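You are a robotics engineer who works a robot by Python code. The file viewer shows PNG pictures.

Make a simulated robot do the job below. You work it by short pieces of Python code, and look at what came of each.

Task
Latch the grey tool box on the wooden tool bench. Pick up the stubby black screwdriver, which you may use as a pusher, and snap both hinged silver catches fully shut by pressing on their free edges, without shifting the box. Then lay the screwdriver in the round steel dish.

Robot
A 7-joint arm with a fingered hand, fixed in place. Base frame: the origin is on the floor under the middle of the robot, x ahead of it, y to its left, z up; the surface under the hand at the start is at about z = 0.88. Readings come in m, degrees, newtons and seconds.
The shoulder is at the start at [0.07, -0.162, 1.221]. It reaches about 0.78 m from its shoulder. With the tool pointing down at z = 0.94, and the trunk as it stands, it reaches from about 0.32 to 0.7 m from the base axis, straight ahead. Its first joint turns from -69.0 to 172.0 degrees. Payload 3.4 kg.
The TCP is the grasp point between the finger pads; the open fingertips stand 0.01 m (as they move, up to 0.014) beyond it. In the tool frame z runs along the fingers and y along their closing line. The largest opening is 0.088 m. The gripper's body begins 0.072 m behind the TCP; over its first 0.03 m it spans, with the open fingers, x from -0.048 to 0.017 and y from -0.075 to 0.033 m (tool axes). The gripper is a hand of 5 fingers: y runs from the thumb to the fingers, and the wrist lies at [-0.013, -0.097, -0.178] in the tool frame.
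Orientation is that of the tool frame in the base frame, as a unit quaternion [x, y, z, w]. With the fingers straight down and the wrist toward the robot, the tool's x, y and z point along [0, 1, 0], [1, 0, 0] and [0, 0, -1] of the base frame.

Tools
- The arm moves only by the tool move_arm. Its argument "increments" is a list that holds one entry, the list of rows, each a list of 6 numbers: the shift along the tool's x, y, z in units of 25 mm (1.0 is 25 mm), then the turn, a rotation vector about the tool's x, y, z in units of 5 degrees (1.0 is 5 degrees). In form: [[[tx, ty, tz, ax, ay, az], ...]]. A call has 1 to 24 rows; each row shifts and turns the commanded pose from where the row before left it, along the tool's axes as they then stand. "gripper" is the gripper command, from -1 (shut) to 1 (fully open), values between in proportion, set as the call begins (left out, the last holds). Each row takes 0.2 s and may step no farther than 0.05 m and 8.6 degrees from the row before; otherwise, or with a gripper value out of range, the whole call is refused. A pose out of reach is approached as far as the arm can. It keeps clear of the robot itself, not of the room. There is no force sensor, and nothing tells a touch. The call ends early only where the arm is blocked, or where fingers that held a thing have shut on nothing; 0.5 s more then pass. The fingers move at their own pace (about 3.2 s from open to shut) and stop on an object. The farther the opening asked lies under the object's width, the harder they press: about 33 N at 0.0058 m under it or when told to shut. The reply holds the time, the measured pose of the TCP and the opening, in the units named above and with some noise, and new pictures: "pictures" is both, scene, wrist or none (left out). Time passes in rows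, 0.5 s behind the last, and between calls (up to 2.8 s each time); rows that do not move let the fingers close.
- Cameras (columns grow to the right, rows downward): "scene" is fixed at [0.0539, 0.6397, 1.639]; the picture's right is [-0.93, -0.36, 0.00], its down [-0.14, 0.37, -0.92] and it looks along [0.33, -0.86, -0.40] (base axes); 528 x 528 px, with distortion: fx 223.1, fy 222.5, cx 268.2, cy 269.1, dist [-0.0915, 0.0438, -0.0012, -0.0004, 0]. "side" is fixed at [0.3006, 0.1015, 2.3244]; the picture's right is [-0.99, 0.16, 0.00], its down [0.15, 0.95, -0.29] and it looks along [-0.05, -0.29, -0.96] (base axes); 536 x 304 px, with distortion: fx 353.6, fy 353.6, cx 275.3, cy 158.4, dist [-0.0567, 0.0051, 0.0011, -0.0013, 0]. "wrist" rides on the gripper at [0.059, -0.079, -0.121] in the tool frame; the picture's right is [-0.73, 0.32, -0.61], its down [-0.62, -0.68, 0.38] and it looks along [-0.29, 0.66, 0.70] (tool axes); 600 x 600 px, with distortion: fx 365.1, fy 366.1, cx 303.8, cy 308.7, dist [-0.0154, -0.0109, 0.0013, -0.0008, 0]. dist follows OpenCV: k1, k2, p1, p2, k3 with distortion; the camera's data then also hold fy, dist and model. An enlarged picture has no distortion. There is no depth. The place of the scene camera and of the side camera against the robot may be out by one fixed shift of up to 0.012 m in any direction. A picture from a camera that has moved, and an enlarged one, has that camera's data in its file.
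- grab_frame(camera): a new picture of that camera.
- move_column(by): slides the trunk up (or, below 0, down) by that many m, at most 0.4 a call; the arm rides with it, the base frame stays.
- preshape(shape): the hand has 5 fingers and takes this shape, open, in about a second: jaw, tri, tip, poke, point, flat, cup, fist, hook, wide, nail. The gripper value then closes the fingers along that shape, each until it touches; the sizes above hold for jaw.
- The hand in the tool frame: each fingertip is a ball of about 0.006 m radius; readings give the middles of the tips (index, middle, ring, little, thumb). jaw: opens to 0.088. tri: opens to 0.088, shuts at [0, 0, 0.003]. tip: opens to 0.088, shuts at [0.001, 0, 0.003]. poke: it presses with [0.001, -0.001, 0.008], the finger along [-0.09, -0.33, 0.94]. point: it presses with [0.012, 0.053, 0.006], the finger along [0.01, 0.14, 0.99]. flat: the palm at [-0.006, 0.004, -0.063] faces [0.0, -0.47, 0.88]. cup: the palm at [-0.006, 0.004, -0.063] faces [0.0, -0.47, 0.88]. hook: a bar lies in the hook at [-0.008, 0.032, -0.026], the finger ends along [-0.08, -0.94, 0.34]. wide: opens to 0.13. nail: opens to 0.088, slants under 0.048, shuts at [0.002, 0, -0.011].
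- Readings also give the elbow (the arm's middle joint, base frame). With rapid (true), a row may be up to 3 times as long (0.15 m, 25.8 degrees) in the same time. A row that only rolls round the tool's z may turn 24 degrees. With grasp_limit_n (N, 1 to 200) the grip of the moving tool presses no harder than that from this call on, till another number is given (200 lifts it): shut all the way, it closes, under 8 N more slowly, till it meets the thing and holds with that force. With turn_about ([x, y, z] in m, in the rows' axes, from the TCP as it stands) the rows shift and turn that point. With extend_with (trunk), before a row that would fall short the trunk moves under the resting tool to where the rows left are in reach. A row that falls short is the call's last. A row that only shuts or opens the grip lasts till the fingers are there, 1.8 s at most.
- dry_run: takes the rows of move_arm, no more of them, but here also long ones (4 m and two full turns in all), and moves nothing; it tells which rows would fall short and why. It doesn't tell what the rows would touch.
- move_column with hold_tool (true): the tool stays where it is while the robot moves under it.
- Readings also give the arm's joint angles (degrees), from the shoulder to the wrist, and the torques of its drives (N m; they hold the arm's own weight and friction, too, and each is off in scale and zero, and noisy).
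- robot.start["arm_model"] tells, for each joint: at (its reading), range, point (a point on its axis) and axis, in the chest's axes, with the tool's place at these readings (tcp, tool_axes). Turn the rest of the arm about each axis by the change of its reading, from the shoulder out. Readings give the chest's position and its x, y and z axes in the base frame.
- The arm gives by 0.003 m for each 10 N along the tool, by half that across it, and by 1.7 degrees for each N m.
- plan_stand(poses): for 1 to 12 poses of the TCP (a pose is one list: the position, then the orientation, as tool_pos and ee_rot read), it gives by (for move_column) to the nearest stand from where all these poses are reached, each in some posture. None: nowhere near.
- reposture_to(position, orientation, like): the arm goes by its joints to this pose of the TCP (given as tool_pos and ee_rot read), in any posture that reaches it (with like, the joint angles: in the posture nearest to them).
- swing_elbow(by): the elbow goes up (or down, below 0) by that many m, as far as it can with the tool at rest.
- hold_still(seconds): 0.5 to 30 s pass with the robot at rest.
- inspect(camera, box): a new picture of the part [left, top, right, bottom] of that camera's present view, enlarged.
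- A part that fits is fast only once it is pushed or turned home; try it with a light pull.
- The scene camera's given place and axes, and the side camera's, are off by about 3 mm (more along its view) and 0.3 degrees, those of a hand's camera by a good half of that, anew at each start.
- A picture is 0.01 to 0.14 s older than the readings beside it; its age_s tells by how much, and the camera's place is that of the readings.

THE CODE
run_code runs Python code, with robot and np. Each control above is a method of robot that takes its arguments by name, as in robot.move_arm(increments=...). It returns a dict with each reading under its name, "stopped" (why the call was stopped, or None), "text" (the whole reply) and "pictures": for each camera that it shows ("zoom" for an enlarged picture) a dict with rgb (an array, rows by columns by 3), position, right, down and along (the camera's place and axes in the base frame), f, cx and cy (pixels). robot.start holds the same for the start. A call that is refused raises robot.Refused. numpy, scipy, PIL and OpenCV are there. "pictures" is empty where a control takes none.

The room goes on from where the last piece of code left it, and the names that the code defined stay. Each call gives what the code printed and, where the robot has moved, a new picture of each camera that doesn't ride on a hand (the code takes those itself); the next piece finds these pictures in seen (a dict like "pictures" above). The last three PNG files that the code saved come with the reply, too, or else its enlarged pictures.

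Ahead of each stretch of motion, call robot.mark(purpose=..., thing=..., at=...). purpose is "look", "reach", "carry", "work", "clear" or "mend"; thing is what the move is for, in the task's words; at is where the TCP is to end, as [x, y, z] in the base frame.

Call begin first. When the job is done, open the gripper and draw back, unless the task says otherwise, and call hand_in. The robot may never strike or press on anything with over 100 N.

Request:
begin()

```text
The code runs in /workdir/runs/start0.
time_s: 0.0
tool_pos: [0.2641, -0.3706, 1.185]
ee_rot: [0.707, 0.708, 0.001, -0.001]
gripper_width: 0.0875
shape: jaw
fingertips: [[0.0049, 0.0492, 0.0023], [-0.009, 0.0493, 0.0029], [-0.023, 0.0504, 0.0002], [-0.036, 0.048, -0.0163], [-0.0002, -0.0502, 0.0017]]
joint angles: [66.7, 129.2, -44.1, 133.7, 111.0, -62.5, 14.1]
joint torques: [-1.87, 4.83, 2.65, -2.82, -0.09, 0.44, 0.0]
elbow: [-0.088, -0.4161, 1.3081]
trunk travel left (down, up): [-0.707, 0.233]
chest position: [-0.002, -0.0033, 1.2216]
chest axes: [[1.0, 0.0004, 0.0007], [-0.0004, 1.0, 0.0023], [-0.0007, -0.0023, 1.0]]
at 0 s; pictures: scene, side
```

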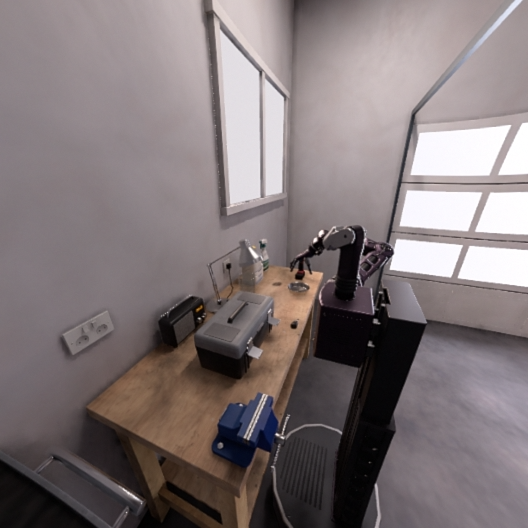

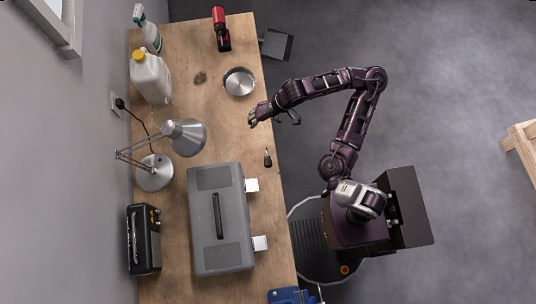

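```python
import numpy as np, json
from PIL import Image
print({k:(v if k not in('pictures',) else None) for k,v in robot.start.items()})
for k,p in robot.start['pictures'].items():
    print(k,{a:b for a,b in p.items() if a!='rgb'})
Z={}
def zoom(cam,box,name):
    r=robot.inspect(camera=cam,box=box)
    p=r['pictures']['zoom']; Z[name]=p
    Image.fromarray(np.asarray(p['rgb']).astype('uint8')).save(name+'.png')
    print(name,p['rgb'].shape,{a:b for a,b in p.items() if a!='rgb'})
    return p
zoom('side',[240,130,300,190],'s_sd')
zoom('side',[175,150,305,290],'s_box')
zoom('scene',[220,280,320,380],'c_box')
```

```text
{'stopped': None, 'text': 'time_s: 0.0\ntool_pos: [0.2641, -0.3706, 1.185]\nee_rot: [0.707, 0.708, 0.001, -0.001]\ngripper_width: 0.0875\nshape: jaw\nfingertips: [[0.0049, 0.0492, 0.0023], [-0.009, 0.0493, 0.0029], [-0.023, 0.0504, 0.0002], [-0.036, 0.048, -0.0163], [-0.0002, -0.0502, 0.0017]]\njoint angles: [66.7, 129.2, -44.1, 133.7, 111.0, -62.5, 14.1]\njoint torques: [-1.87, 4.83, 2.65, -2.82, -0.09, 0.44, 0.0]\nelbow: [-0.088, -0.4161, 1.3081]\ntrunk travel left (down, up): [-0.707, 0.233]\nchest position: [-0.002, -0.0033, 1.2216]\nchest axes: [[1.0, 0.0004, 0.0007], [-0.0004, 1.0, 0.0023], [-0.0007, -0.0023, 1.0]]', 'time_s': 0.0, 'tool_pos': [0.2641, -0.3706, 1.185], 'ee_rot': [0.707, 0.708, 0.001, -0.001], 'gripper_width': 0.0875, 'shape': 'jaw', 'fingertips': [[0.0049, 0.0492, 0.0023], [-0.009, 0.0493, 0.0029], [-0.023, 0.0504, 0.0002], [-0.036, 0.048, -0.0163], [-0.0002, -0.0502, 0.0017]], 'joint angles': [66.7, 129.2, -44.1, 133.7, 111.0, -62.5, 14.1], 'joint torques': [-1.87, 4.83, 2.65, -2.82, -0.09, 0.44, 0.0], 'elbow': [-0.088, -0.4161, 1.3081], 'trunk travel left (down, up)': [-0.707, 0.233], 'chest position': [-0.002, -0.0033, 1.2216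], 'chest axes': [[1.0, 0.0004, 0.0007], [-0.0004, 1.0, 0.0023], [-0.0007, -0.0023, 1.0]], 'pictures': None, 'arm_model': {'at': [66.68, 129.16, -44.11, 133.66, 111.03, -62.55, 14.1], 'range': [[-66.0, 170.0], [-23.0, 147.0], [-147.0, 147.0], [2.0, 144.0], [-164.0, 164.0], [-81.0, 81.0], [-172.0, 172.0]], 'point': [[0.0709, -0.0923, 0.0002], [0.0709, -0.1589, 0.0003], [0.0172, -0.2307, 0.0237], [-0.0859, -0.4108, 0.0909], [-0.0019, -0.4172, 0.1173], [0.1693, -0.3786, 0.1437], [0.2024, -0.3787, 0.0998]], 'axis': [[0.0, -1.0, 0.0023], [-0.3966, -0.0021, -0.918], [-0.5797, -0.7749, 0.2522], [-0.2351, 0.4553, 0.8587], [0.9646, 0.2177, 0.1486], [0.1956, -0.9692, 0.1495], [0.6014, -0.0018, -0.7989]], 'slides': [False, False, False, False, False, False, False], 'tcp': [0.2661, -0.3664, -0.0342], 'tool_axes': [[-0.0011, 1.0, -0.0031], [1.0, 0.0011, -0.0005], [-0.0005, -0.0031, -1.0]]}}
scene {'position': array([0.0539, 0.6397, 1.639 ]), 'right': array([-0.9333, -0.3591,  0.    ]), 'down': array([-0.1422,  0.3697, -0.9182]), 'along': array([ 0.3297, -0.8569, -0.3962]), 'f': 223.1, 'cx': 268.2, 'cy': 269.1, 'fy': 222.5, 'dist': array([-0.0915,  0.0438, -0.0012, -0.0004,  0.    ]), 'model': 'radial', 'age_s': 0.063}
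wrist {'position': array([ 0.186 , -0.3136,  1.307 ]), 'right': array([ 0.323 , -0.7266,  0.6064]), 'down': array([-0.6808, -0.6236, -0.3845]), 'along': array([ 0.6574, -0.2886, -0.696 ]), 'f': 365.1, 'cx': 303.8, 'cy': 308.7, 'fy': 366.1, 'dist': array([-0.0154, -0.0109,  0.0013, -0.0008,  0.    ]), 'model': 'radial', 'age_s': 0.036}
side {'position': array([0.3006, 0.1015, 2.3244]), 'right': array([-0.9877,  0.1565,  0.    ]), 'down': array([ 0.1498,  0.9452, -0.2902]), 'along': array([-0.0454, -0.2866, -0.957 ]), 'f': 353.6, 'cx': 275.3, 'cy': 158.4, 'fy': 353.6, 'dist': array([-0.0567,  0.0051,  0.0011, -0.0013,  0.    ]), 'model': 'radial', 'age_s': 0.094}
s_sd (306, 536, 3) {'position': array([0.3006, 0.1015, 2.3244]), 'right': array([-0.9877,  0.1565,  0.    ]), 'down': array([ 0.1498,  0.9452, -0.2902]), 'along': array([-0.0454, -0.2866, -0.957 ]), 'f': 1801.7, 'cx': 294.8, 'cy': 144.9, 'age_s': 0.094}
s_box (306, 536, 3) {'position': array([0.3006, 0.1015, 2.3244]), 'right': array([-0.9877,  0.1565,  0.    ]), 'down': array([ 0.1498,  0.9452, -0.2902]), 'along': array([-0.0454, -0.2866, -0.957 ]), 'f': 765.9, 'cx': 345.1, 'cy': 18.2, 'age_s': 0.094}
c_box (528, 528, 3) {'position': array([0.0539, 0.6397, 1.639 ]), 'right': array([-0.9333, -0.3591,  0.    ]), 'down': array([-0.1422,  0.3697, -0.9182]), 'along': array([ 0.3297, -0.8569, -0.3962]), 'f': 1140.3, 'cx': 254.2, 'cy': -56.2, 'age_s': 0.063}
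at 0 s; pictures: s_sd.png, s_box.png, c_box.png
```

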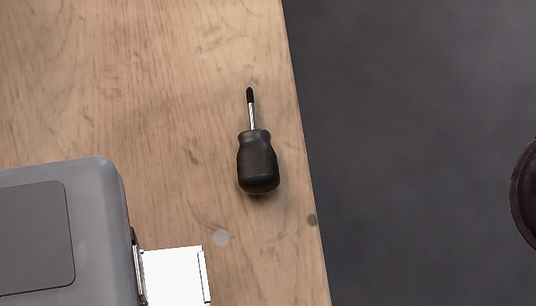

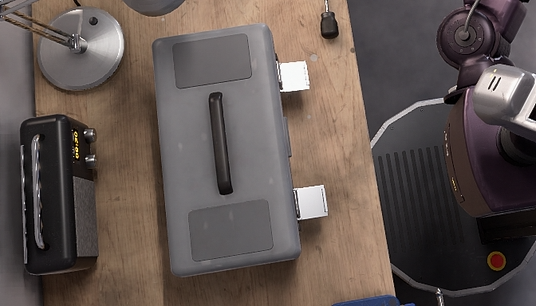

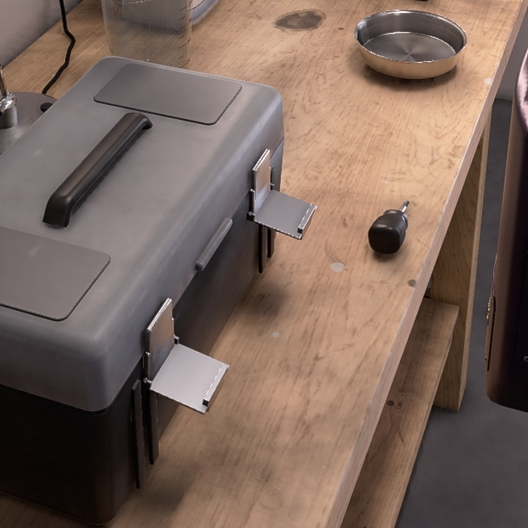

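```python
zoom('scene',[238,333,272,367],'c_c1')
zoom('scene',[258,303,288,333],'c_c2')
Image.fromarray(np.asarray(robot.start['pictures']['wrist']['rgb']).astype('uint8')).save('w0.png')
```

```text
c_c1 (528, 528, 3) {'position': array([0.0539, 0.6397, 1.639 ]), 'right': array([-0.9333, -0.3591,  0.    ]), 'down': array([-0.1422,  0.3697, -0.9182]), 'along': array([ 0.3297, -0.8569, -0.3962]), 'f': 3195.5, 'cx': 456.4, 'cy': -915.7, 'age_s': 0.063}
c_c2 (528, 528, 3) {'position': array([0.0539, 0.6397, 1.639 ]), 'right': array([-0.9333, -0.3591,  0.    ]), 'down': array([-0.1422,  0.3697, -0.9182]), 'along': array([ 0.3297, -0.8569, -0.3962]), 'f': 3195.5, 'cx': 194.4, 'cy': -443.1, 'age_s': 0.063}
at 0 s; pictures: c_c1.png, c_c2.png, w0.png
```

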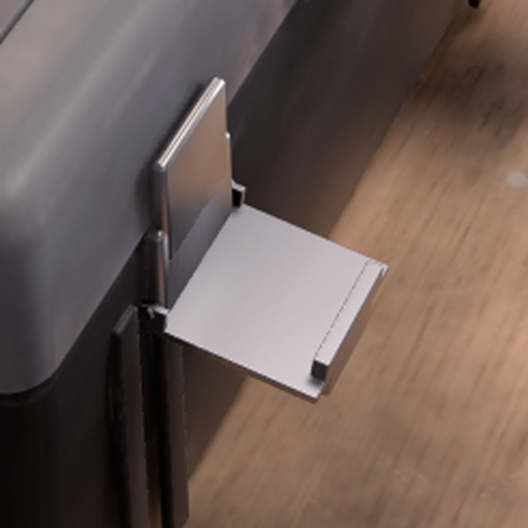

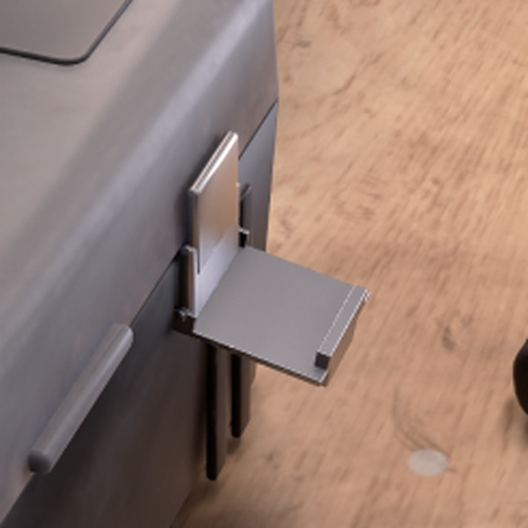

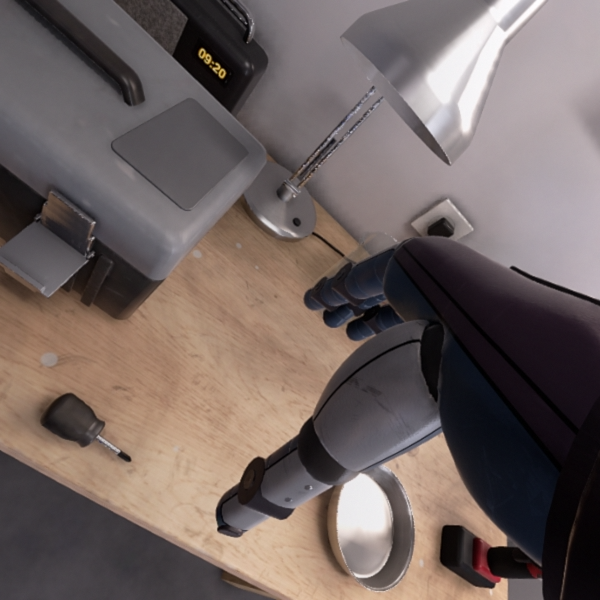

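```python
zoom('side',[232,228,284,258],'s_c1')
zoom('side',[224,170,276,200],'s_c2')
zoom('side',[205,60,275,100],'s_dish')
```

```text
s_c1 (306, 536, 3) {'position': array([0.3006, 0.1015, 2.3244]), 'right': array([-0.9877,  0.1565,  0.    ]), 'down': array([ 0.1498,  0.9452, -0.2902]), 'along': array([-0.0454, -0.2866, -0.957 ]), 'f': 3577.8, 'cx': 443.4, 'cy': -705.4, 'age_s': 0.094}
s_c2 (306, 536, 3) {'position': array([0.3006, 0.1015, 2.3244]), 'right': array([-0.9877,  0.1565,  0.    ]), 'down': array([ 0.1498,  0.9452, -0.2902]), 'along': array([-0.0454, -0.2866, -0.957 ]), 'f': 3608.7, 'cx': 526.5, 'cy': -118.4, 'age_s': 0.094}
s_dish (306, 536, 3) {'position': array([0.3006, 0.1015, 2.3244]), 'right': array([-0.9877,  0.1565,  0.    ]), 'down': array([ 0.1498,  0.9452, -0.2902]), 'along': array([-0.0454, -0.2866, -0.957 ]), 'f': 2670.0, 'cx': 536.0, 'cy': 748.3, 'age_s': 0.094}
at 0 s; pictures: s_c1.png, s_c2.png, s_dish.png
```

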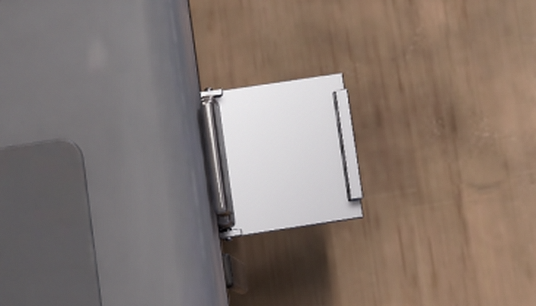

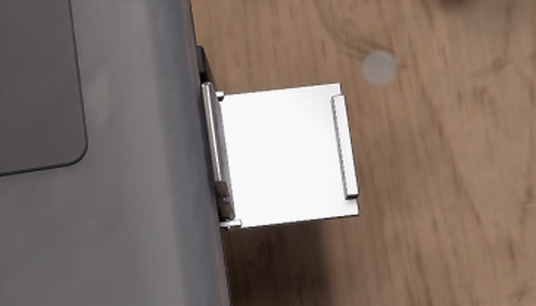

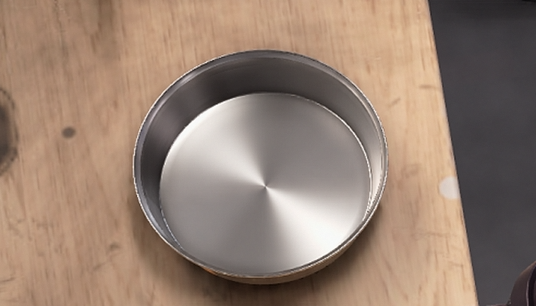

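```python
zoom('wrist',[0,175,135,310],'w_c2')
zoom('wrist',[25,365,145,485],'w_sd')
zoom('scene',[278,307,311,340],'c_sd')
def ray(p,uv):
    d=np.array(p['along'])+np.array(p['right'])*(uv[0]-p['cx'])/p['f']+np.array(p['down'])*(uv[1]-p['cy'])/p.get('fy',p['f'])
    if 'dist' in p:
        import cv2
        K=np.array([[p['f'],0,p['cx']],[0,p['fy'],p['cy']],[0,0,1]])
        n=cv2.undistortPoints(np.array([[uv]],float),K,np.array(p['dist']))[0,0]
        d=np.array(p['along'])+np.array(p['right'])*n[0]+np.array(p['down'])*n[1]
    return np.array(p['position'],float),d/np.linalg.norm(d)
def tri(*obs):
    A=np.zeros((3,3));b=np.zeros(3);R=[]
    for n,uv in obs:
        o,d=ray(Z[n] if isinstance(n,str) else n,uv);M=np.eye(3)-np.outer(d,d);A+=M;b+=M@o;R.append((o,M))
    x=np.linalg.solve(A,b)
    return x.round(4),[round(float(np.linalg.norm(M@(x-o))),4) for o,M in R]
def onz(n,uv,z):
    o,d=ray(Z[n] if isinstance(n,str) else n,uv);return (o+d*(z-o[2])/d[2]).round(4)
def proj(n,x):
    p=Z[n] if isinstance(n,str) else n
    v=np.array(x)-p['position'];return np.array([p['cx']+p['f']*(v@p['right'])/(v@p['along']),p['cy']+p.get('fy',p['f'])*(v@p['down'])/(v@p['along'])])
print('c1 free near(+y)',tri(('c_c1',(318,399)),('s_c1',(363,217))))
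print('c1 free far',tri(('c_c1',(388,265)),('s_c1',(342,73))))
print('c1 hinge near',tri(('c_c1',(165,332)),('s_c1',(240,235))))
print('c1 hinge far',tri(('c_c1',(244,204)),('s_c1',(221,90))))
print('c1 keeper top near',tri(('c_c1',(159,164)),('s_c1',(222,214))))
print('c1 keeper top far',tri(('c_c1',(220,79)),('s_c1',(207,99))))
print('c2 free near(+y)',tri(('c_c2',(324,383)),('s_c2',(358,214))))
print('c2 free far',tri(('c_c2',(369,291)),('s_c2',(340,83))))
print('c2 hinge near',tri(('c_c2',(193,332)),('s_c2',(240,227))))
print('c2 hinge far',tri(('c_c2',(249,246)),('s_c2',(223,94))))
print('c2 keeper top near',tri(('c_c2',(193,190)),('s_c2',(220,184))))
print('c2 keeper top far',tri(('c_c2',(233,132)),('s_c2',(207,84))))
print('spot',tri(('c_c2',(428,462)),('s_c2',(380,67))))
```

```text
w_c2 (600, 600, 3) {'position': array([ 0.186 , -0.3136,  1.307 ]), 'right': array([ 0.323 , -0.7266,  0.6064]), 'down': array([-0.6808, -0.6236, -0.3845]), 'along': array([ 0.6574, -0.2886, -0.696 ]), 'f': 1556.2, 'cx': 1321.3, 'cy': 588.3, 'age_s': 0.036}
w_sd (600, 600, 3) {'position': array([ 0.186 , -0.3136,  1.307 ]), 'right': array([ 0.323 , -0.7266,  0.6064]), 'down': array([-0.6808, -0.6236, -0.3845]), 'along': array([ 0.6574, -0.2886, -0.696 ]), 'f': 1758.0, 'cx': 1366.1, 'cy': -265.6, 'age_s': 0.036}
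c_sd (528, 528, 3) {'position': array([0.0539, 0.6397, 1.639 ]), 'right': array([-0.9333, -0.3591,  0.    ]), 'down': array([-0.1422,  0.3697, -0.9182]), 'along': array([ 0.3297, -0.8569, -0.3962]), 'f': 3195.5, 'cx': -116.6, 'cy': -524.9, 'age_s': 0.063}
c1 free near(+y) (array([0.3225, 0.0412, 0.9678]), [0.0018, 0.0018])
c1 free far (array([ 0.3228, -0.0111,  0.9683]), [0.0022, 0.0022])
c1 hinge near (array([0.3679, 0.041 , 0.9753]), [0.0021, 0.0021])
c1 hinge far (array([ 0.3678, -0.0113,  0.9756]), [0.0023, 0.0023])
c1 keeper top near (array([0.3705, 0.0353, 1.0287]), [0.002, 0.002])
c1 keeper top far (array([ 0.3707, -0.0048,  1.0254]), [0.0023, 0.0023])
c2 free near(+y) (array([ 0.3224, -0.183 ,  0.9678]), [0.0019, 0.0019])
c2 free far (array([ 0.3227, -0.2343,  0.9696]), [0.0028, 0.0028])
c2 hinge near (array([ 0.368 , -0.1829,  0.9762]), [0.0028, 0.0028])
c2 hinge far (array([ 0.3674, -0.2354,  0.976 ]), [0.0026, 0.0026])
c2 keeper top near (array([ 0.3704, -0.1889,  1.0284]), [0.0026, 0.0026])
c2 keeper top far (array([ 0.3704, -0.2272,  1.0274]), [0.0028, 0.0028])
spot (array([ 0.3068, -0.2604,  0.8812]), [0.0028, 0.0028])
at 0 s; pictures: w_c2.png, w_sd.png, c_sd.png
```

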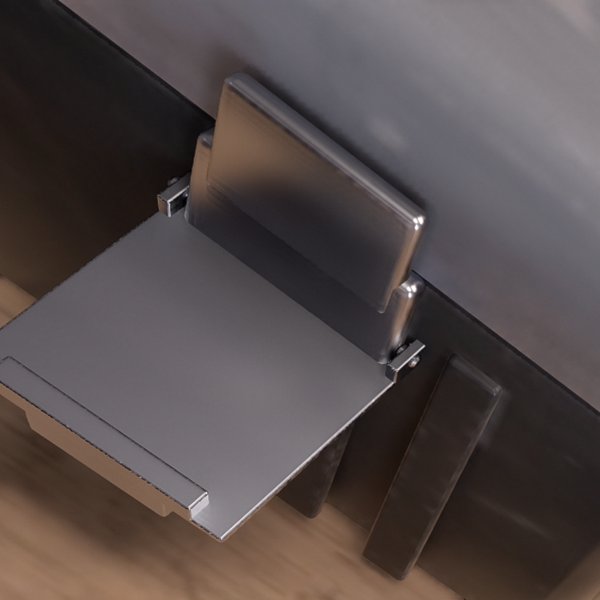

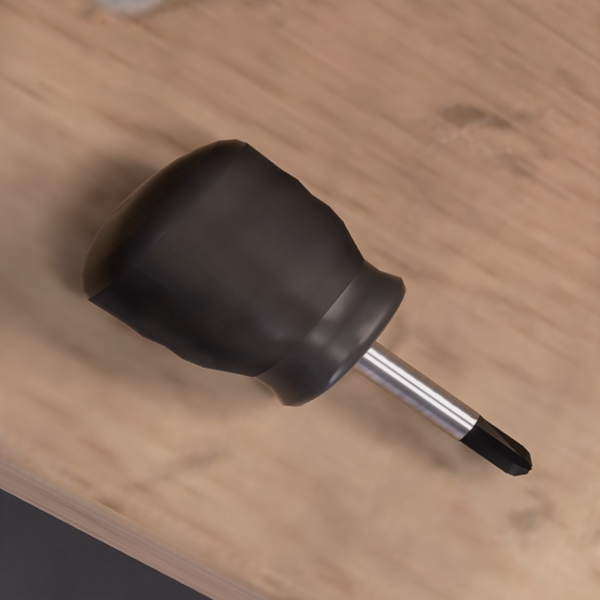

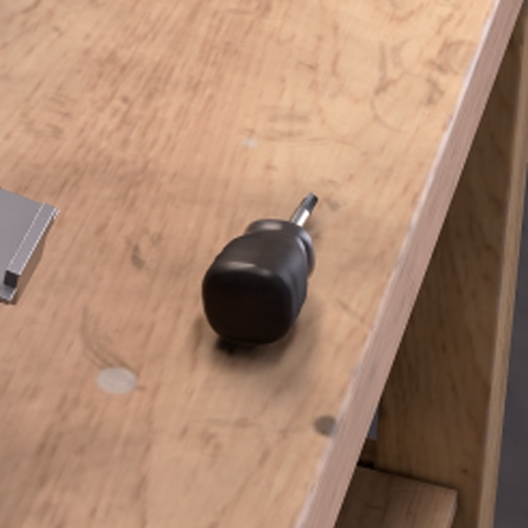

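```python
zoom('side',[242,142,294,172],'s_sd2')
zoom('scene',[282,270,315,303],'c_dish')
zoom('wrist',[305,455,445,595],'w_dish')
Z['w0']=robot.start['pictures']['wrist']
print('c2 free far',tri(('c_c2',(369,291)),('w_c2',(221,539))),tri(('s_c2',(340,83)),('w_c2',(221,539))))
print('c2 hinge far',tri(('c_c2',(249,246)),('w_c2',(394,381))),tri(('s_c2',(223,94)),('w_c2',(394,381))))
print('c2 hinge near',tri(('c_c2',(193,332)),('w_c2',(160,211))),tri(('s_c2',(240,227)),('w_c2',(160,211))))
print('c2 keeper far',tri(('c_c2',(233,132)),('w_c2',(420,216))),tri(('s_c2',(207,84)),('w_c2',(420,216))))
print('spot',tri(('c_c2',(428,462)),('w0',(49,359))),tri(('s_c2',(380,67)),('w0',(49,359))))
print('tip',tri(('c_sd',(314,195)),('w_sd',(531,468))),tri(('s_sd',(250,87)),('w_sd',(531,468))),tri(('s_sd',(250,87)),('c_sd',(314,195))))
```

```text
s_sd2 (306, 536, 3) {'position': array([0.3006, 0.1015, 2.3244]), 'right': array([-0.9877,  0.1565,  0.    ]), 'down': array([ 0.1498,  0.9452, -0.2902]), 'along': array([-0.0454, -0.2866, -0.957 ]), 'f': 3608.7, 'cx': 342.5, 'cy': 167.6, 'age_s': 0.094}
c_dish (528, 528, 3) {'position': array([0.0539, 0.6397, 1.639 ]), 'right': array([-0.9333, -0.3591,  0.    ]), 'down': array([-0.1422,  0.3697, -0.9182]), 'along': array([ 0.3297, -0.8569, -0.3962]), 'f': 3195.5, 'cx': -172.7, 'cy': 12.1, 'age_s': 0.063}
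w_dish (600, 600, 3) {'position': array([ 0.186 , -0.3136,  1.307 ]), 'right': array([ 0.323 , -0.7266,  0.6064]), 'down': array([-0.6808, -0.6236, -0.3845]), 'along': array([ 0.6574, -0.2886, -0.696 ]), 'f': 1520.3, 'cx': -2.3, 'cy': -608.5, 'age_s': 0.036}
c2 free far (array([ 0.3257, -0.2383,  0.9652]), [0.0012, 0.0012]) (array([ 0.3218, -0.2374,  0.9671]), [0.0022, 0.0022])
c2 hinge far (array([ 0.3708, -0.2381,  0.973 ]), [0.0003, 0.0003]) (array([ 0.3663, -0.2377,  0.9774]), [0.0021, 0.0021])
c2 hinge near (array([ 0.3711, -0.1853,  0.9729]), [0.0009, 0.0009]) (array([ 0.3669, -0.1854,  0.9757]), [0.0019, 0.0019])
c2 keeper far (array([ 0.3741, -0.2302,  1.0241]), [0.0005, 0.0005]) (array([ 0.3693, -0.2299,  1.0278]), [0.0022, 0.0022])
spot (array([ 0.3097, -0.2635,  0.8773]), [0.0009, 0.0009]) (array([ 0.3059, -0.2628,  0.8813]), [0.0022, 0.0022])
tip (array([ 0.2681, -0.3888,  0.8844]), [0.0009, 0.0009]) (array([ 0.2634, -0.3846,  0.8954]), [0.0027, 0.0027]) (array([ 0.2647, -0.3833,  0.8895]), [0.0031, 0.0031])
at 0 s; pictures: s_sd2.png, c_dish.png, w_dish.png
```

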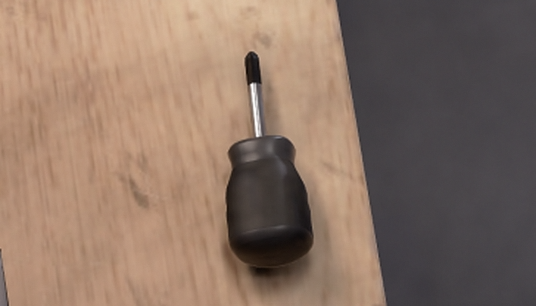

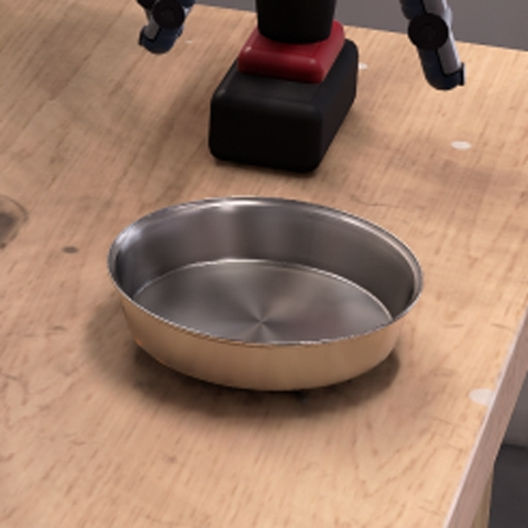

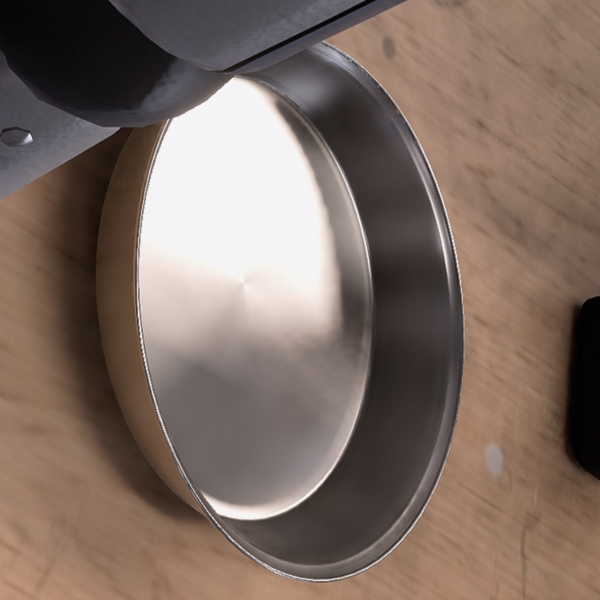

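```python
print('dish c',tri(('c_dish',(262,322)),('s_dish',(265,186))),tri(('c_dish',(262,322)),('w_dish',(246,286))),tri(('s_dish',(265,186)),('w_dish',(246,286))))
print('spot2',tri(('c_dish',(481,397)),('s_dish',(449,188))),tri(('c_dish',(461,145)),('w_dish',(493,459))))
for z in (0.905,0.91,0.915):
    print(z,[onz('s_dish',uv,z) for uv in [(133,170),(389,160),(260,49),(262,279)]])
    print(z,[onz('c_dish',uv,z) for uv in [(108,260),(424,280),(260,197),(275,345)]])
print('edge',[onz('s_sd',uv,0.88) for uv in [(281,0),(331,305)]])
print('sd',[onz('s_sd2',uv,0.895) for uv in [(252,51),(259,137),(228,152),(295,147),(226,205),(308,197),(229,243),(313,235),(272,268)]])
zoom('scene',[280,215,400,335],'c_arm')
zoom('side',[235,60,395,150],'s_arm')
zoom('scene',[283,240,328,285],'c_hand')
```

```text
dish c (array([ 0.3411, -0.6983,  0.8936]), [0.0034, 0.0034]) (array([ 0.3459, -0.7105,  0.8854]), [0.0013, 0.0013]) (array([ 0.3378, -0.6941,  0.9028]), [0.0003, 0.0003])
spot2 (array([ 0.2323, -0.6864,  0.8815]), [0.0037, 0.0037]) (array([ 0.2654, -0.6398,  1.0383]), [0.0189, 0.0189])
0.905 [array([ 0.4137, -0.7159,  0.905 ]), array([ 0.2624, -0.6987,  0.905 ]), array([ 0.3287, -0.7852,  0.905 ]), array([ 0.347, -0.633,  0.905])]
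0.905 [array([ 0.4256, -0.7104,  0.905 ]), array([ 0.2765, -0.7455,  0.905 ]), array([ 0.3726, -0.8046,  0.905 ]), array([ 0.3287, -0.6567,  0.905 ])]
0.91 [array([ 0.4133, -0.7131,  0.91  ]), array([ 0.2625, -0.6959,  0.91  ]), array([ 0.3286, -0.782 ,  0.91  ]), array([ 0.3469, -0.6304,  0.91  ])]
0.91 [array([ 0.423 , -0.7012,  0.91  ]), array([ 0.275, -0.736,  0.91 ]), array([ 0.3704, -0.7947,  0.91  ]), array([ 0.3268, -0.6478,  0.91  ])]
0.915 [array([ 0.4129, -0.7102,  0.915 ]), array([ 0.2627, -0.6931,  0.915 ]), array([ 0.3285, -0.7789,  0.915 ]), array([ 0.3467, -0.6278,  0.915 ])]
0.915 [array([ 0.4205, -0.692 ,  0.915 ]), array([ 0.2735, -0.7266,  0.915 ]), array([ 0.3683, -0.7849,  0.915 ]), array([ 0.3249, -0.639 ,  0.915 ])]
edge [array([ 0.2234, -0.4613,  0.88  ]), array([ 0.2243, -0.1917,  0.88  ])]
sd [array([ 0.2622, -0.3828,  0.895 ]), array([ 0.2649, -0.3451,  0.895 ]), array([ 0.2786, -0.3407,  0.895 ]), array([ 0.2508, -0.3385,  0.895 ]), array([ 0.2828, -0.3182,  0.895 ]), array([ 0.2488, -0.3163,  0.895 ]), array([ 0.284 , -0.3019,  0.895 ]), array([ 0.2493, -0.2998,  0.895 ]), array([ 0.2681, -0.2886,  0.895 ])]
c_arm (528, 528, 3) {'position': array([0.0539, 0.6397, 1.639 ]), 'right': array([-0.9333, -0.3591,  0.    ]), 'down': array([-0.1422,  0.3697, -0.9182]), 'along': array([ 0.3297, -0.8569, -0.3962]), 'f': 944.0, 'cx': -49.9, 'cy': 236.9, 'age_s': 0.063}
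s_arm (306, 536, 3) {'position': array([0.3006, 0.1015, 2.3244]), 'right': array([-0.9877,  0.1565,  0.    ]), 'down': array([ 0.1498,  0.9452, -0.2902]), 'along': array([-0.0454, -0.2866, -0.957 ]), 'f': 1171.9, 'cx': 134.1, 'cy': 332.2, 'age_s': 0.094}
c_hand (528, 528, 3) {'position': array([0.0539, 0.6397, 1.639 ]), 'right': array([-0.9333, -0.3591,  0.    ]), 'down': array([-0.1422,  0.3697, -0.9182]), 'along': array([ 0.3297, -0.8569, -0.3962]), 'f': 2589.3, 'cx': -171.8, 'cy': 341.1, 'age_s': 0.063}
at 0 s; pictures: c_arm.png, s_arm.png, c_hand.png
```

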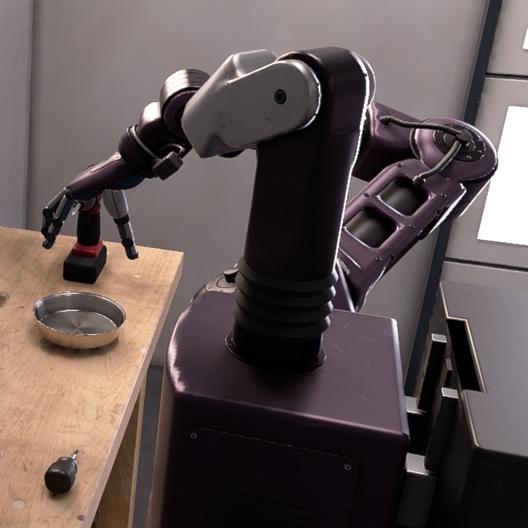

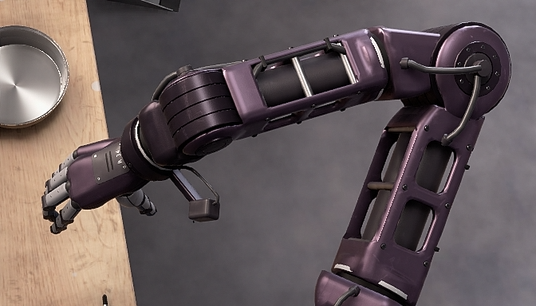

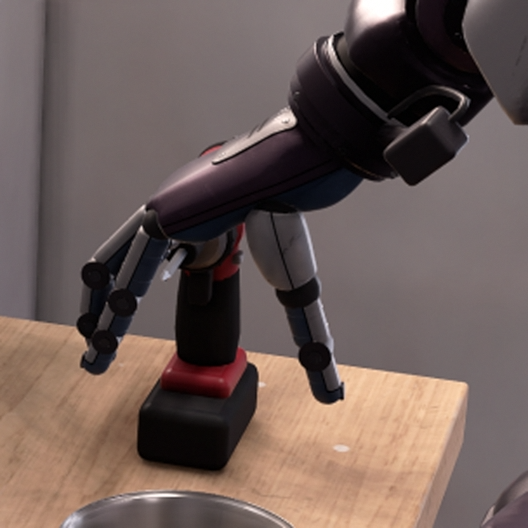

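```python
from scipy.spatial.transform import Rotation as Rot, Slerp
R0=np.array([[0,1,0],[1,0,0],[0,0,-1]],float).T
def Rz(a): return Rot.from_euler('z',a,degrees=True).as_matrix()
def Ry(a): return Rot.from_euler('y',a,degrees=True).as_matrix()
def Rx(a): return Rot.from_euler('x',a,degrees=True).as_matrix()
def ori(yaw,pitch=0,roll=0):
    # yaw 0: tip (tool -x) points to base +x ; pitch>0: tip up ; roll about the screwdriver's axis
    return Rz(yaw)@Ry(-pitch)@Rx(roll)@Rz(90)@R0
def rows_from(p,R,poses):
    out=[]
    for q,S in poses:
        out.append(list(R.T@(np.array(q)-p)/0.025)+list(Rot.from_matrix(R.T@S).as_rotvec(degrees=True)/5))
        p,R=np.array(q),S
    return [[float(x) for x in r] for r in out]
p0=np.array(robot.start['tool_pos']);Rs=Rot.from_quat(robot.start['ee_rot']).as_matrix()
tipT=np.array([-0.076,0,0.003])
def tp(t,R): return (np.array(t)-R@tipT,R)
for pit,yaw1 in [(10,0),(10,15),(0,0)]:
    Rg=ori(-93)
    poses=[([0.267,-0.309,0.96],Rg),([0.267,-0.309,0.899],Rg),([0.267,-0.309,0.93],Rg),
       tp([0.31,-0.26,0.945],ori(-20,pit)),tp([0.335,-0.21,0.95],ori(0,pit)),tp([0.335,-0.21,1.0],ori(0,pit)),tp([0.365,-0.21,1.02],ori(0,pit)),
       tp([0.33,-0.18,1.0],ori(0,pit)),tp([0.33,-0.05,0.95],ori(yaw1,pit)),tp([0.335,0.015,0.95],ori(yaw1,pit)),tp([0.335,0.015,1.0],ori(yaw1,pit)),tp([0.365,0.015,1.02],ori(yaw1,pit)),
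       tp([0.33,0.0,1.02],ori(0,pit)),([0.27,-0.35,1.0],ori(-30)),([0.32,-0.68,0.96],ori(-90)),([0.32,-0.68,0.905],ori(-90))]
    r=robot.dry_run(increments=[rows_from(p0,Rs,poses)])
    print(pit,yaw1,r['text'])
```

```text
10 0 would fall short: row 1, 2, 3, 4, 5, 8, 9, 10, 11, 12, 13, 14 (row 1: joint 4 at its end (1 is at the shoulder); short by 0.158 m and 2.0 degrees; another posture of the arm reaches the last pose; with extend_with the robot looks for a place from which the rows are in reach)
fingertips at the last pose, as now bent (base frame): [[0.37, -0.676, 0.905], [0.371, -0.69, 0.904], [0.371, -0.704, 0.907], [0.369, -0.717, 0.923], [0.271, -0.681, 0.906]]
10 15 would fall short: row 1, 2, 3, 4, 5, 8, 9, 10, 11, 12, 13, 14 (row 1: joint 4 at its end (1 is at the shoulder); short by 0.158 m and 2.0 degrees; another posture of the arm reaches the last pose; with extend_with the robot looks for a place from which the rows are in reach)
fingertips at the last pose, as now bent (base frame): [[0.37, -0.676, 0.905], [0.371, -0.69, 0.904], [0.371, -0.704, 0.907], [0.369, -0.717, 0.923], [0.271, -0.681, 0.906]]
0 0 would fall short: row 1, 2, 3, 4, 9, 10, 11, 12, 13, 14 (row 1: joint 4 at its end (1 is at the shoulder); short by 0.158 m and 2.0 degrees; another posture of the arm reaches the last pose; with extend_with the robot looks for a place from which the rows are in reach)
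fingertips at the last pose, as now bent (base frame): [[0.37, -0.676, 0.905], [0.371, -0.69, 0.904], [0.371, -0.704, 0.907], [0.369, -0.717, 0.923], [0.271, -0.681, 0.906]]
at 0 s; pictures: scene, side
```

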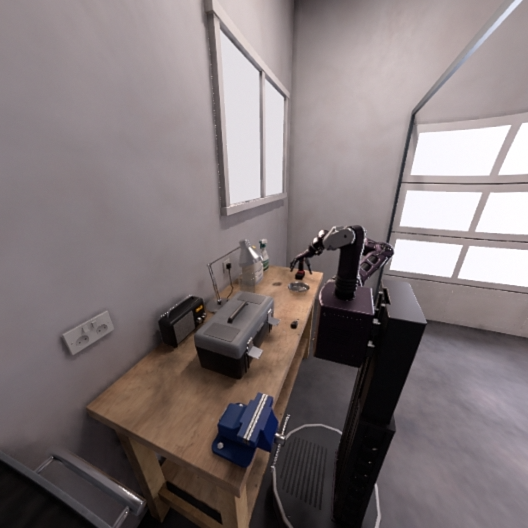

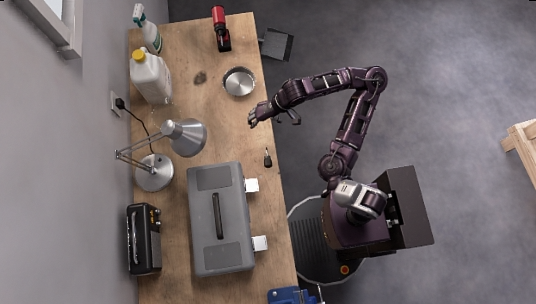

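```python
from scipy.optimize import least_squares
am=robot.start['arm_model']
AT=np.array(am['at']);RG=np.array(am['range']);PT=np.array(am['point']);AX=np.array(am['axis']);AX/=np.linalg.norm(AX,axis=1)[:,None]
ch0=np.array(robot.start['chest position']);CA=np.array(robot.start['chest axes']).T
def fk(q,dz=0):
    R=np.eye(3);t=np.zeros(3);pts=[]
    for i in range(7):
        pts.append(R@PT[i]+t)
        Ri=Rot.from_rotvec(AX[i]*np.radians(q[i]-AT[i])).as_matrix()
        t=R@(PT[i]-Ri@PT[i])+t;R=R@Ri
    c=ch0+[0,0,dz]
    return CA@(R@np.array(am['tcp'])+t)+c, CA@R@np.array(am['tool_axes']).T, np.array([CA@x+c for x in pts])
print(fk(AT))
def ik(p,R,q0,dz,w=0.0005,mid=0.0):
    def f(q):
        a,B,_=fk(q,dz)
        return np.r_[(a-p)*10,Rot.from_matrix(B.T@R).as_rotvec()*2,w*(q-q0)/10, mid*((q-RG.mean(1))/(np.ptp(RG,axis=1)/2))**3]
    s=least_squares(f,np.clip(q0,RG[:,0]+.1,RG[:,1]-.1),bounds=(RG[:,0],RG[:,1]))
    a,B,pts=fk(s.x,dz)
    return s.x,np.linalg.norm(a-p),np.degrees(Rot.from_matrix(B.T@R).magnitude()),pts
pit,yaw1=10,0
Rg=ori(-93)
poses=[([0.267,-0.34,1.08],Rg),([0.267,-0.309,0.96],Rg),([0.267,-0.309,0.899],Rg),([0.267,-0.309,0.93],Rg),
   tp([0.31,-0.26,0.945],ori(-20,pit)),tp([0.335,-0.21,0.95],ori(0,pit)),tp([0.335,-0.21,1.0],ori(0,pit)),tp([0.365,-0.21,1.02],ori(0,pit)),
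   tp([0.33,-0.18,1.0],ori(0,pit)),tp([0.33,-0.05,0.95],ori(yaw1,pit)),tp([0.335,0.015,0.95],ori(yaw1,pit)),tp([0.335,0.015,1.0],ori(yaw1,pit)),tp([0.365,0.015,1.02],ori(yaw1,pit)),
   tp([0.33,0.0,1.02],ori(0,pit)),([0.27,-0.35,1.0],ori(-30)),([0.32,-0.68,0.96],ori(-90)),([0.32,-0.68,0.905],ori(-90))]
for dz in (0.1,0.15,0.2):
    q=AT.copy();print('dz',dz)
    for p,R in poses:
        q,e,ea,pts=ik(np.array(p),R,q,dz,mid=0.01)
        print(np.round(p,3),q.round(0),round(e,4),round(ea,1),pts[3].round(2))
P=[list(map(float,p))+list(map(float,Rot.from_matrix(R).as_quat())) for p,R in poses]
print(robot.plan_stand(poses=[P[i] for i in (1,2,4,5,6,7,8,10,11,12,13,16)])['text'])
```

```text
(array([ 0.2642705 , -0.3695149 ,  1.18674355]), array([[-1.49783000e-03,  9.99999910e-01,  2.01240000e-04],
       [ 1.00000669e+00,  1.50115000e-03, -8.00200000e-04],
       [-8.00770000e-04,  2.02530000e-04, -1.00000748e+00]]), array([[ 0.06893678, -0.0955721 ,  1.22163734],
       [ 0.06896335, -0.16217233,  1.22158416],
       [ 0.01527569, -0.23404763,  1.24478143],
       [-0.08779931, -0.41434343,  1.31149503],
       [-0.00381523, -0.42077055,  1.33793911],
       [ 0.16735085, -0.38216279,  1.36454773],
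       [ 0.20048162, -0.38214858,  1.32067067]]))
dz 0.1
[ 0.267 -0.34   1.08 ] [ 17. 123. -66. 144.   2. -23. 103.] 0.0077 2.1 [ 0.04 -0.43  1.47]
[ 0.267 -0.309  0.96 ] [ 10.  96. -72. 138. -13. -46. 104.] 0.0 0.0 [ 0.08 -0.47  1.33]
[ 0.267 -0.309  0.899] [  1.  86. -68. 127. -20. -45. 105.] 0.0 0.0 [ 0.08 -0.47  1.27]
[ 0.267 -0.309  0.93 ] [  2.  91. -67. 133. -17. -46. 105.] 0.0 0.0 [ 0.08 -0.47  1.3 ]
[ 0.239 -0.234  0.935] [  3.  90. -63. 132.  28. -12.  -1.] 0.0 0.0 [ 0.08 -0.47  1.3 ]
[ 0.26 -0.21  0.94] [ 10.  83. -58. 128.  84. -27. -65.] 0.0 0.0 [ 0.09 -0.47  1.27]
[ 0.26 -0.21  0.99] [ 13.  90. -55. 135.  88. -29. -62.] 0.0 0.0 [ 0.09 -0.47  1.3 ]
[ 0.29 -0.21  1.01] [ 17.  88. -50. 133.  93. -37. -62.] 0.0 0.0 [ 0.1  -0.47  1.3 ]
[ 0.255 -0.18   0.99 ] [ 12.  85. -54. 139.  74. -33. -48.] 0.0 0.0 [ 0.1  -0.47  1.28]
[ 0.255 -0.05   0.94 ] [ 23.  54. -71. 137.  38. -52. -17.] 0.0 0.0 [ 0.16 -0.4   1.14]
[0.26  0.015 0.94 ] [ 37.  41. -86. 134.  30. -57.  -1.] 0.0 0.0 [ 0.22 -0.34  1.12]
[0.26  0.015 0.99 ] [ 54.  41. -96. 142.  33. -59.  12.] 0.0 0.0 [ 0.27 -0.34  1.17]
[0.29  0.015 1.01 ] [ 63.  41. -97. 139.  41. -55.  12.] 0.0 0.0 [ 0.29 -0.34  1.2 ]
[0.255 0.    1.01 ] [  73.   41. -113.  144.   32.  -50.   24.] 0.0069 1.4 [ 0.3  -0.35  1.24]
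[ 0.27 -0.35  1.  ] [  69.  104. -106.  116.  123.  -36.  -78.] 0.0 0.0 [ 0.02 -0.47  1.33]
[ 0.32 -0.68  0.96] [ 28.  68. -23.  12. 118. -61. -83.] 0.0049 1.3 [ 0.15 -0.44  1.22]
[ 0.32  -0.68   0.905] [ 22.  62.  -6.  12. 107. -55. -86.] 0.0161 4.1 [ 0.15 -0.43  1.2 ]
dz 0.15
[ 0.267 -0.34   1.08 ] [ 53. 112. -98. 143.  14. -35.  77.] 0.0 0.0 [-0.   -0.46  1.42]
[ 0.267 -0.309  0.96 ] [ 16.  88. -83. 130. -19. -45. 106.] 0.0 0.0 [ 0.08 -0.47  1.33]
[ 0.267 -0.309  0.899] [ -0.  78. -68. 117. -24. -42. 107.] 0.0 0.0 [ 0.08 -0.46  1.28]
[ 0.267 -0.309  0.93 ] [ -3.  82. -64. 124. -21. -44. 105.] 0.0 0.0 [ 0.08 -0.46  1.3 ]
[ 0.239 -0.234  0.935] [ 22.  83. -87. 123.  12.  -9.  12.] 0.0 0.0 [ 0.1  -0.46  1.31]
[ 0.26 -0.21  0.94] [ 19.  77. -73. 119.  84. -23. -70.] 0.0 0.0 [ 0.11 -0.46  1.29]
[ 0.26 -0.21  0.99] [ 16.  84. -65. 128.  84. -27. -65.] 0.0 0.0 [ 0.1  -0.47  1.32]
[ 0.29 -0.21  1.01] [ 18.  82. -58. 127.  89. -34. -65.] 0.0 0.0 [ 0.1  -0.46  1.31]
[ 0.255 -0.18   0.99 ] [ 11.  79. -59. 132.  69. -30. -51.] 0.0 0.0 [ 0.1  -0.46  1.29]
[ 0.255 -0.05   0.94 ] [ 15.  51. -67. 128.  37. -47. -26.] 0.0 0.0 [ 0.13 -0.38  1.17]
[0.26  0.015 0.94 ] [ 24.  39. -78. 125.  29. -52. -13.] 0.0 0.0 [ 0.18 -0.34  1.14]
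[0.26  0.015 0.99 ] [ 38.  41. -88. 134.  30. -56.  -0.] 0.0 0.0 [ 0.22 -0.34  1.17]
[0.29  0.015 1.01 ] [ 48.  41. -91. 132.  37. -54.   2.] 0.0 0.0 [ 0.26 -0.34  1.2 ]
[0.255 0.    1.01 ] [ 44.  45. -92. 139.  30. -56.   5.] 0.0 0.0 [ 0.24 -0.36  1.2 ]
[ 0.27 -0.35  1.  ] [  53.   97. -102.  110.  135.  -27.  -92.] 0.0 0.0 [ 0.06 -0.47  1.37]
[ 0.32 -0.68  0.96] [ 23.  64. -19.  12. 119. -55. -86.] 0.0149 3.8 [ 0.15 -0.44  1.25]
[ 0.32  -0.68   0.905] [ 18.  58.  -6.  12. 111. -48. -90.] 0.0297 7.0 [ 0.15 -0.42  1.22]
dz 0.2
[ 0.267 -0.34   1.08 ] [ 37. 103. -95. 137.  -8. -36.  98.] 0.0 0.0 [ 0.04 -0.47  1.45]
[ 0.267 -0.309  0.96 ] [  6.  80. -75. 120. -24. -43. 108.] 0.0 0.0 [ 0.09 -0.46  1.34]
[ 0.267 -0.309  0.899] [ -6.  69. -62. 106. -28. -37. 105.] 0.0 0.0 [ 0.07 -0.44  1.28]
[ 0.267 -0.309  0.93 ] [ -9.  73. -58. 113. -24. -39. 103.] 0.0 0.0 [ 0.07 -0.45  1.31]
[ 0.239 -0.234  0.935] [ 23.  75. -92. 112. -20.  -6.  43.] 0.0 0.0 [ 0.11 -0.45  1.32]
[ 0.26 -0.21  0.94] [ 22.  71. -81. 109. -90.  18. 100.] 0.0 0.0 [ 0.12 -0.45  1.31]
[ 0.26 -0.21  0.99] [ 16.  77. -69. 119. -96.  24. 110.] 0.0 0.0 [ 0.1  -0.46  1.33]
[ 0.29 -0.21  1.01] [ 18.  76. -63. 119. -92.  30. 109.] 0.0 0.0 [ 0.11 -0.46  1.33]
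[ 0.255 -0.18   0.99 ] [   0.   71.  -51.  123. -110.   31.  121.] 0.0 0.0 [ 0.09 -0.45  1.3 ]
[ 0.255 -0.05   0.94 ] [  -7.   38.  -43.  117. -137.   52.  128.] 0.0 0.0 [ 0.06 -0.34  1.16]
[0.26  0.015 0.94 ] [  -4.   26.  -46.  114. -146.   59.  132.] 0.0 0.0 [ 0.07 -0.28  1.13]
[0.26  0.015 0.99 ] [   1.   30.  -50.  125. -147.   65.  143.] 0.0 0.0 [ 0.09 -0.3   1.14]
[0.29  0.015 1.01 ] [  12.   32.  -55.  124. -142.   65.  148.] 0.0 0.0 [ 0.14 -0.31  1.16]
[0.255 0.    1.01 ] [   3.   35.  -51.  130. -145.   66.  147.] 0.0 0.0 [ 0.1  -0.32  1.16]
[ 0.27 -0.35  1.  ] [-40.  60.  14. 102. -82.  52. 104.] 0.0 0.0 [-0.01 -0.43  1.29]
[ 0.32 -0.68  0.96] [ 19.  59. -10.  12. -66.  49.  90.] 0.0282 6.7 [ 0.15 -0.42  1.28]
[ 0.32  -0.68   0.905] [ 16.  54. -10.  11. -62.  41.  86.] 0.0472 10.0 [ 0.15 -0.41  1.25]
by: None
at 0 s; pictures: scene, side
```

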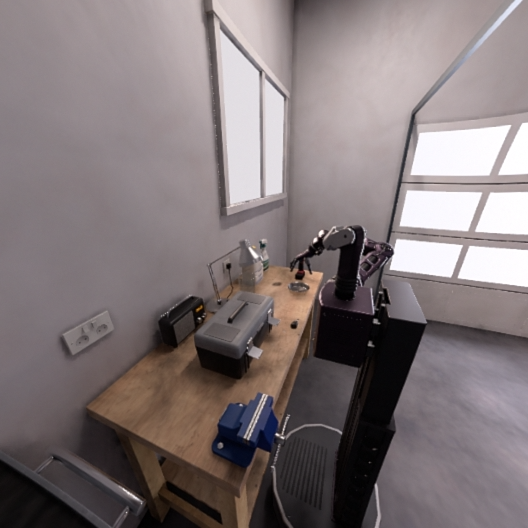

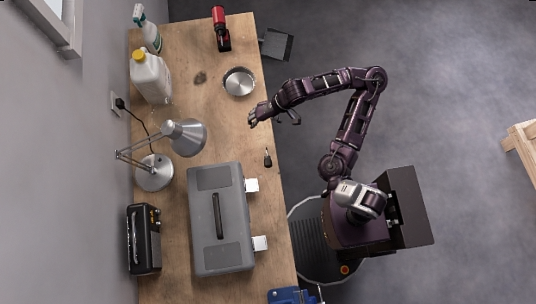

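```python
def PP(p,R): return list(map(float,p))+list(map(float,Rot.from_matrix(R).as_quat()))
for i in range(len(P)):
    print(i,np.round(P[i][:3],3),robot.plan_stand(poses=[P[i]])['text'])
print(robot.plan_stand(poses=[P[i] for i in (1,2,4,5,6,7,8,10,11,12,13)])['text'])
for yaw in (-60,-90,-120,-150):
  for roll in (0,10,20):
    R=ori(yaw,0,roll);p=np.array([0.34,-0.70,0.905])+R[:,0]*0.028
    print(yaw,roll,p.round(3),(p+R@[-0.013,-0.097,-0.178]).round(3),robot.plan_stand(poses=[PP(p,R)])['text'],robot.plan_stand(poses=[P[i] for i in (1,2,5,7,10,11,12)]+[PP(p,R)])['text'])
```

```text
0 [ 0.267 -0.34   1.08 ] by: -0.1
1 [ 0.267 -0.309  0.96 ] by: 0.1
2 [ 0.267 -0.309  0.899] by: 0.0
3 [ 0.267 -0.309  0.93 ] by: 0.1
4 [ 0.239 -0.234  0.935] by: 0.1
5 [ 0.26 -0.21  0.94] by: 0.0
6 [ 0.26 -0.21  0.99] by: 0.1
7 [ 0.29 -0.21  1.01] by: 0.0
8 [ 0.255 -0.18   0.99 ] by: 0.1
9 [ 0.255 -0.05   0.94 ] by: 0.1
10 [0.26  0.015 0.94 ] by: 0.1
11 [0.26  0.015 0.99 ] by: 0.1
12 [0.29  0.015 1.01 ] by: 0.1
13 [0.255 0.    1.01 ] by: -0.2
14 [ 0.27 -0.35  1.  ] by: 0.0
15 [ 0.32 -0.68  0.96] by: None
16 [ 0.32  -0.68   0.905] by: None
by: 0.2
-60 0 [ 0.326 -0.676  0.905] [ 0.248 -0.736  1.083] by: None by: None
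-60 10 [ 0.326 -0.676  0.905] [ 0.223 -0.75   1.063] by: None by: None
-60 20 [ 0.326 -0.676  0.905] [ 0.201 -0.763  1.039] by: None by: None
-90 0 [ 0.34  -0.672  0.905] [ 0.243 -0.685  1.083] by: None by: None
-90 10 [ 0.34  -0.672  0.905] [ 0.214 -0.685  1.063] by: -0.2 by: None
-90 20 [ 0.34  -0.672  0.905] [ 0.188 -0.685  1.039] by: -0.2 by: None
-120 0 [ 0.354 -0.676  0.905] [ 0.263 -0.639  1.083] by: -0.1 by: -0.3
-120 10 [ 0.354 -0.676  0.905] [ 0.238 -0.624  1.063] by: -0.1 by: -0.3
-120 20 [ 0.354 -0.676  0.905] [ 0.216 -0.611  1.039] by: -0.2 by: -0.3
-150 0 [ 0.364 -0.686  0.905] [ 0.304 -0.608  1.083] by: -0.1 by: -0.3
-150 10 [ 0.364 -0.686  0.905] [ 0.29  -0.583  1.063] by: -0.1 by: -0.3
-150 20 [ 0.364 -0.686  0.905] [ 0.277 -0.561  1.039] by: -0.1 by: -0.3
at 0 s; pictures: scene, side
```

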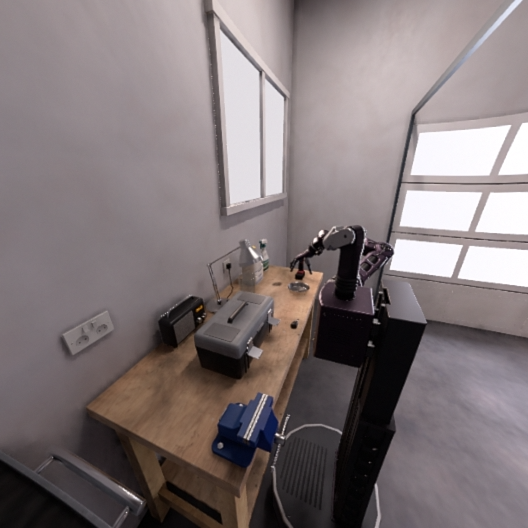

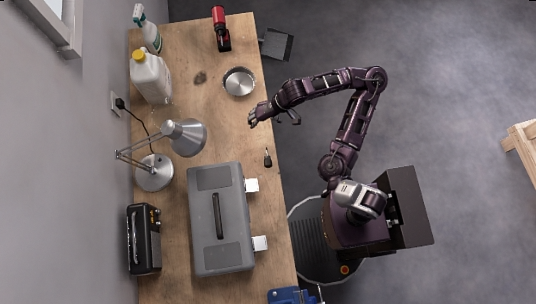

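```python
for dz in (0.14,0.17,0.2):
  for pit,yaw1 in [(10,0),(0,0)]:
    Rg=ori(-93)
    poses=[(p0+[0,0,dz*0.5],Rs),(p0+[0,0,dz-0.143],Rs),(p0,Rs),([0.267,-0.36,1.12],Rg),([0.267,-0.34,1.05],Rg),([0.267,-0.315,0.96],Rg),([0.267,-0.315,0.899],Rg),([0.267,-0.315,0.93],Rg),
       ([0.26,-0.29,0.94],ori(-60,pit*.4)),tp([0.31,-0.27,0.945],ori(-25,pit)),tp([0.335,-0.21,0.95],ori(0,pit)),tp([0.335,-0.21,1.0],ori(0,pit)),tp([0.365,-0.21,1.02],ori(0,pit)),
       tp([0.33,-0.18,1.0],ori(0,pit)),tp([0.33,-0.05,0.95],ori(yaw1,pit)),tp([0.335,0.015,0.95],ori(yaw1,pit)),tp([0.335,0.015,1.0],ori(yaw1,pit)),tp([0.365,0.015,1.02],ori(yaw1,pit)),
       tp([0.34,0.0,1.02],ori(0,pit)),([0.27,-0.15,1.0],ori(-10)),([0.27,-0.35,1.0],ori(-50)),([0.3,-0.5,1.0],ori(-100))]
    poses=[(np.array(p)-[0,0,dz],R) for p,R in poses]
    r=robot.dry_run(increments=[rows_from(p0,Rs,poses)])
    print(dz,pit,yaw1,r['text'].split('\n')[0])
```

```text
0.14 10 0 every row is in reach
0.14 0 0 every row is in reach
0.17 10 0 every row is in reach
0.17 0 0 would fall short: row 11 (row 11: joint 3 at its end (1 is at the shoulder); short by 0.026 m and 20.0 degrees; another posture of the arm reaches the last pose; with extend_with the robot looks for a place from which the rows are in reach)
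0.2 10 0 every row is in reach
0.2 0 0 every row is in reach
at 0 s; pictures: scene, side
```

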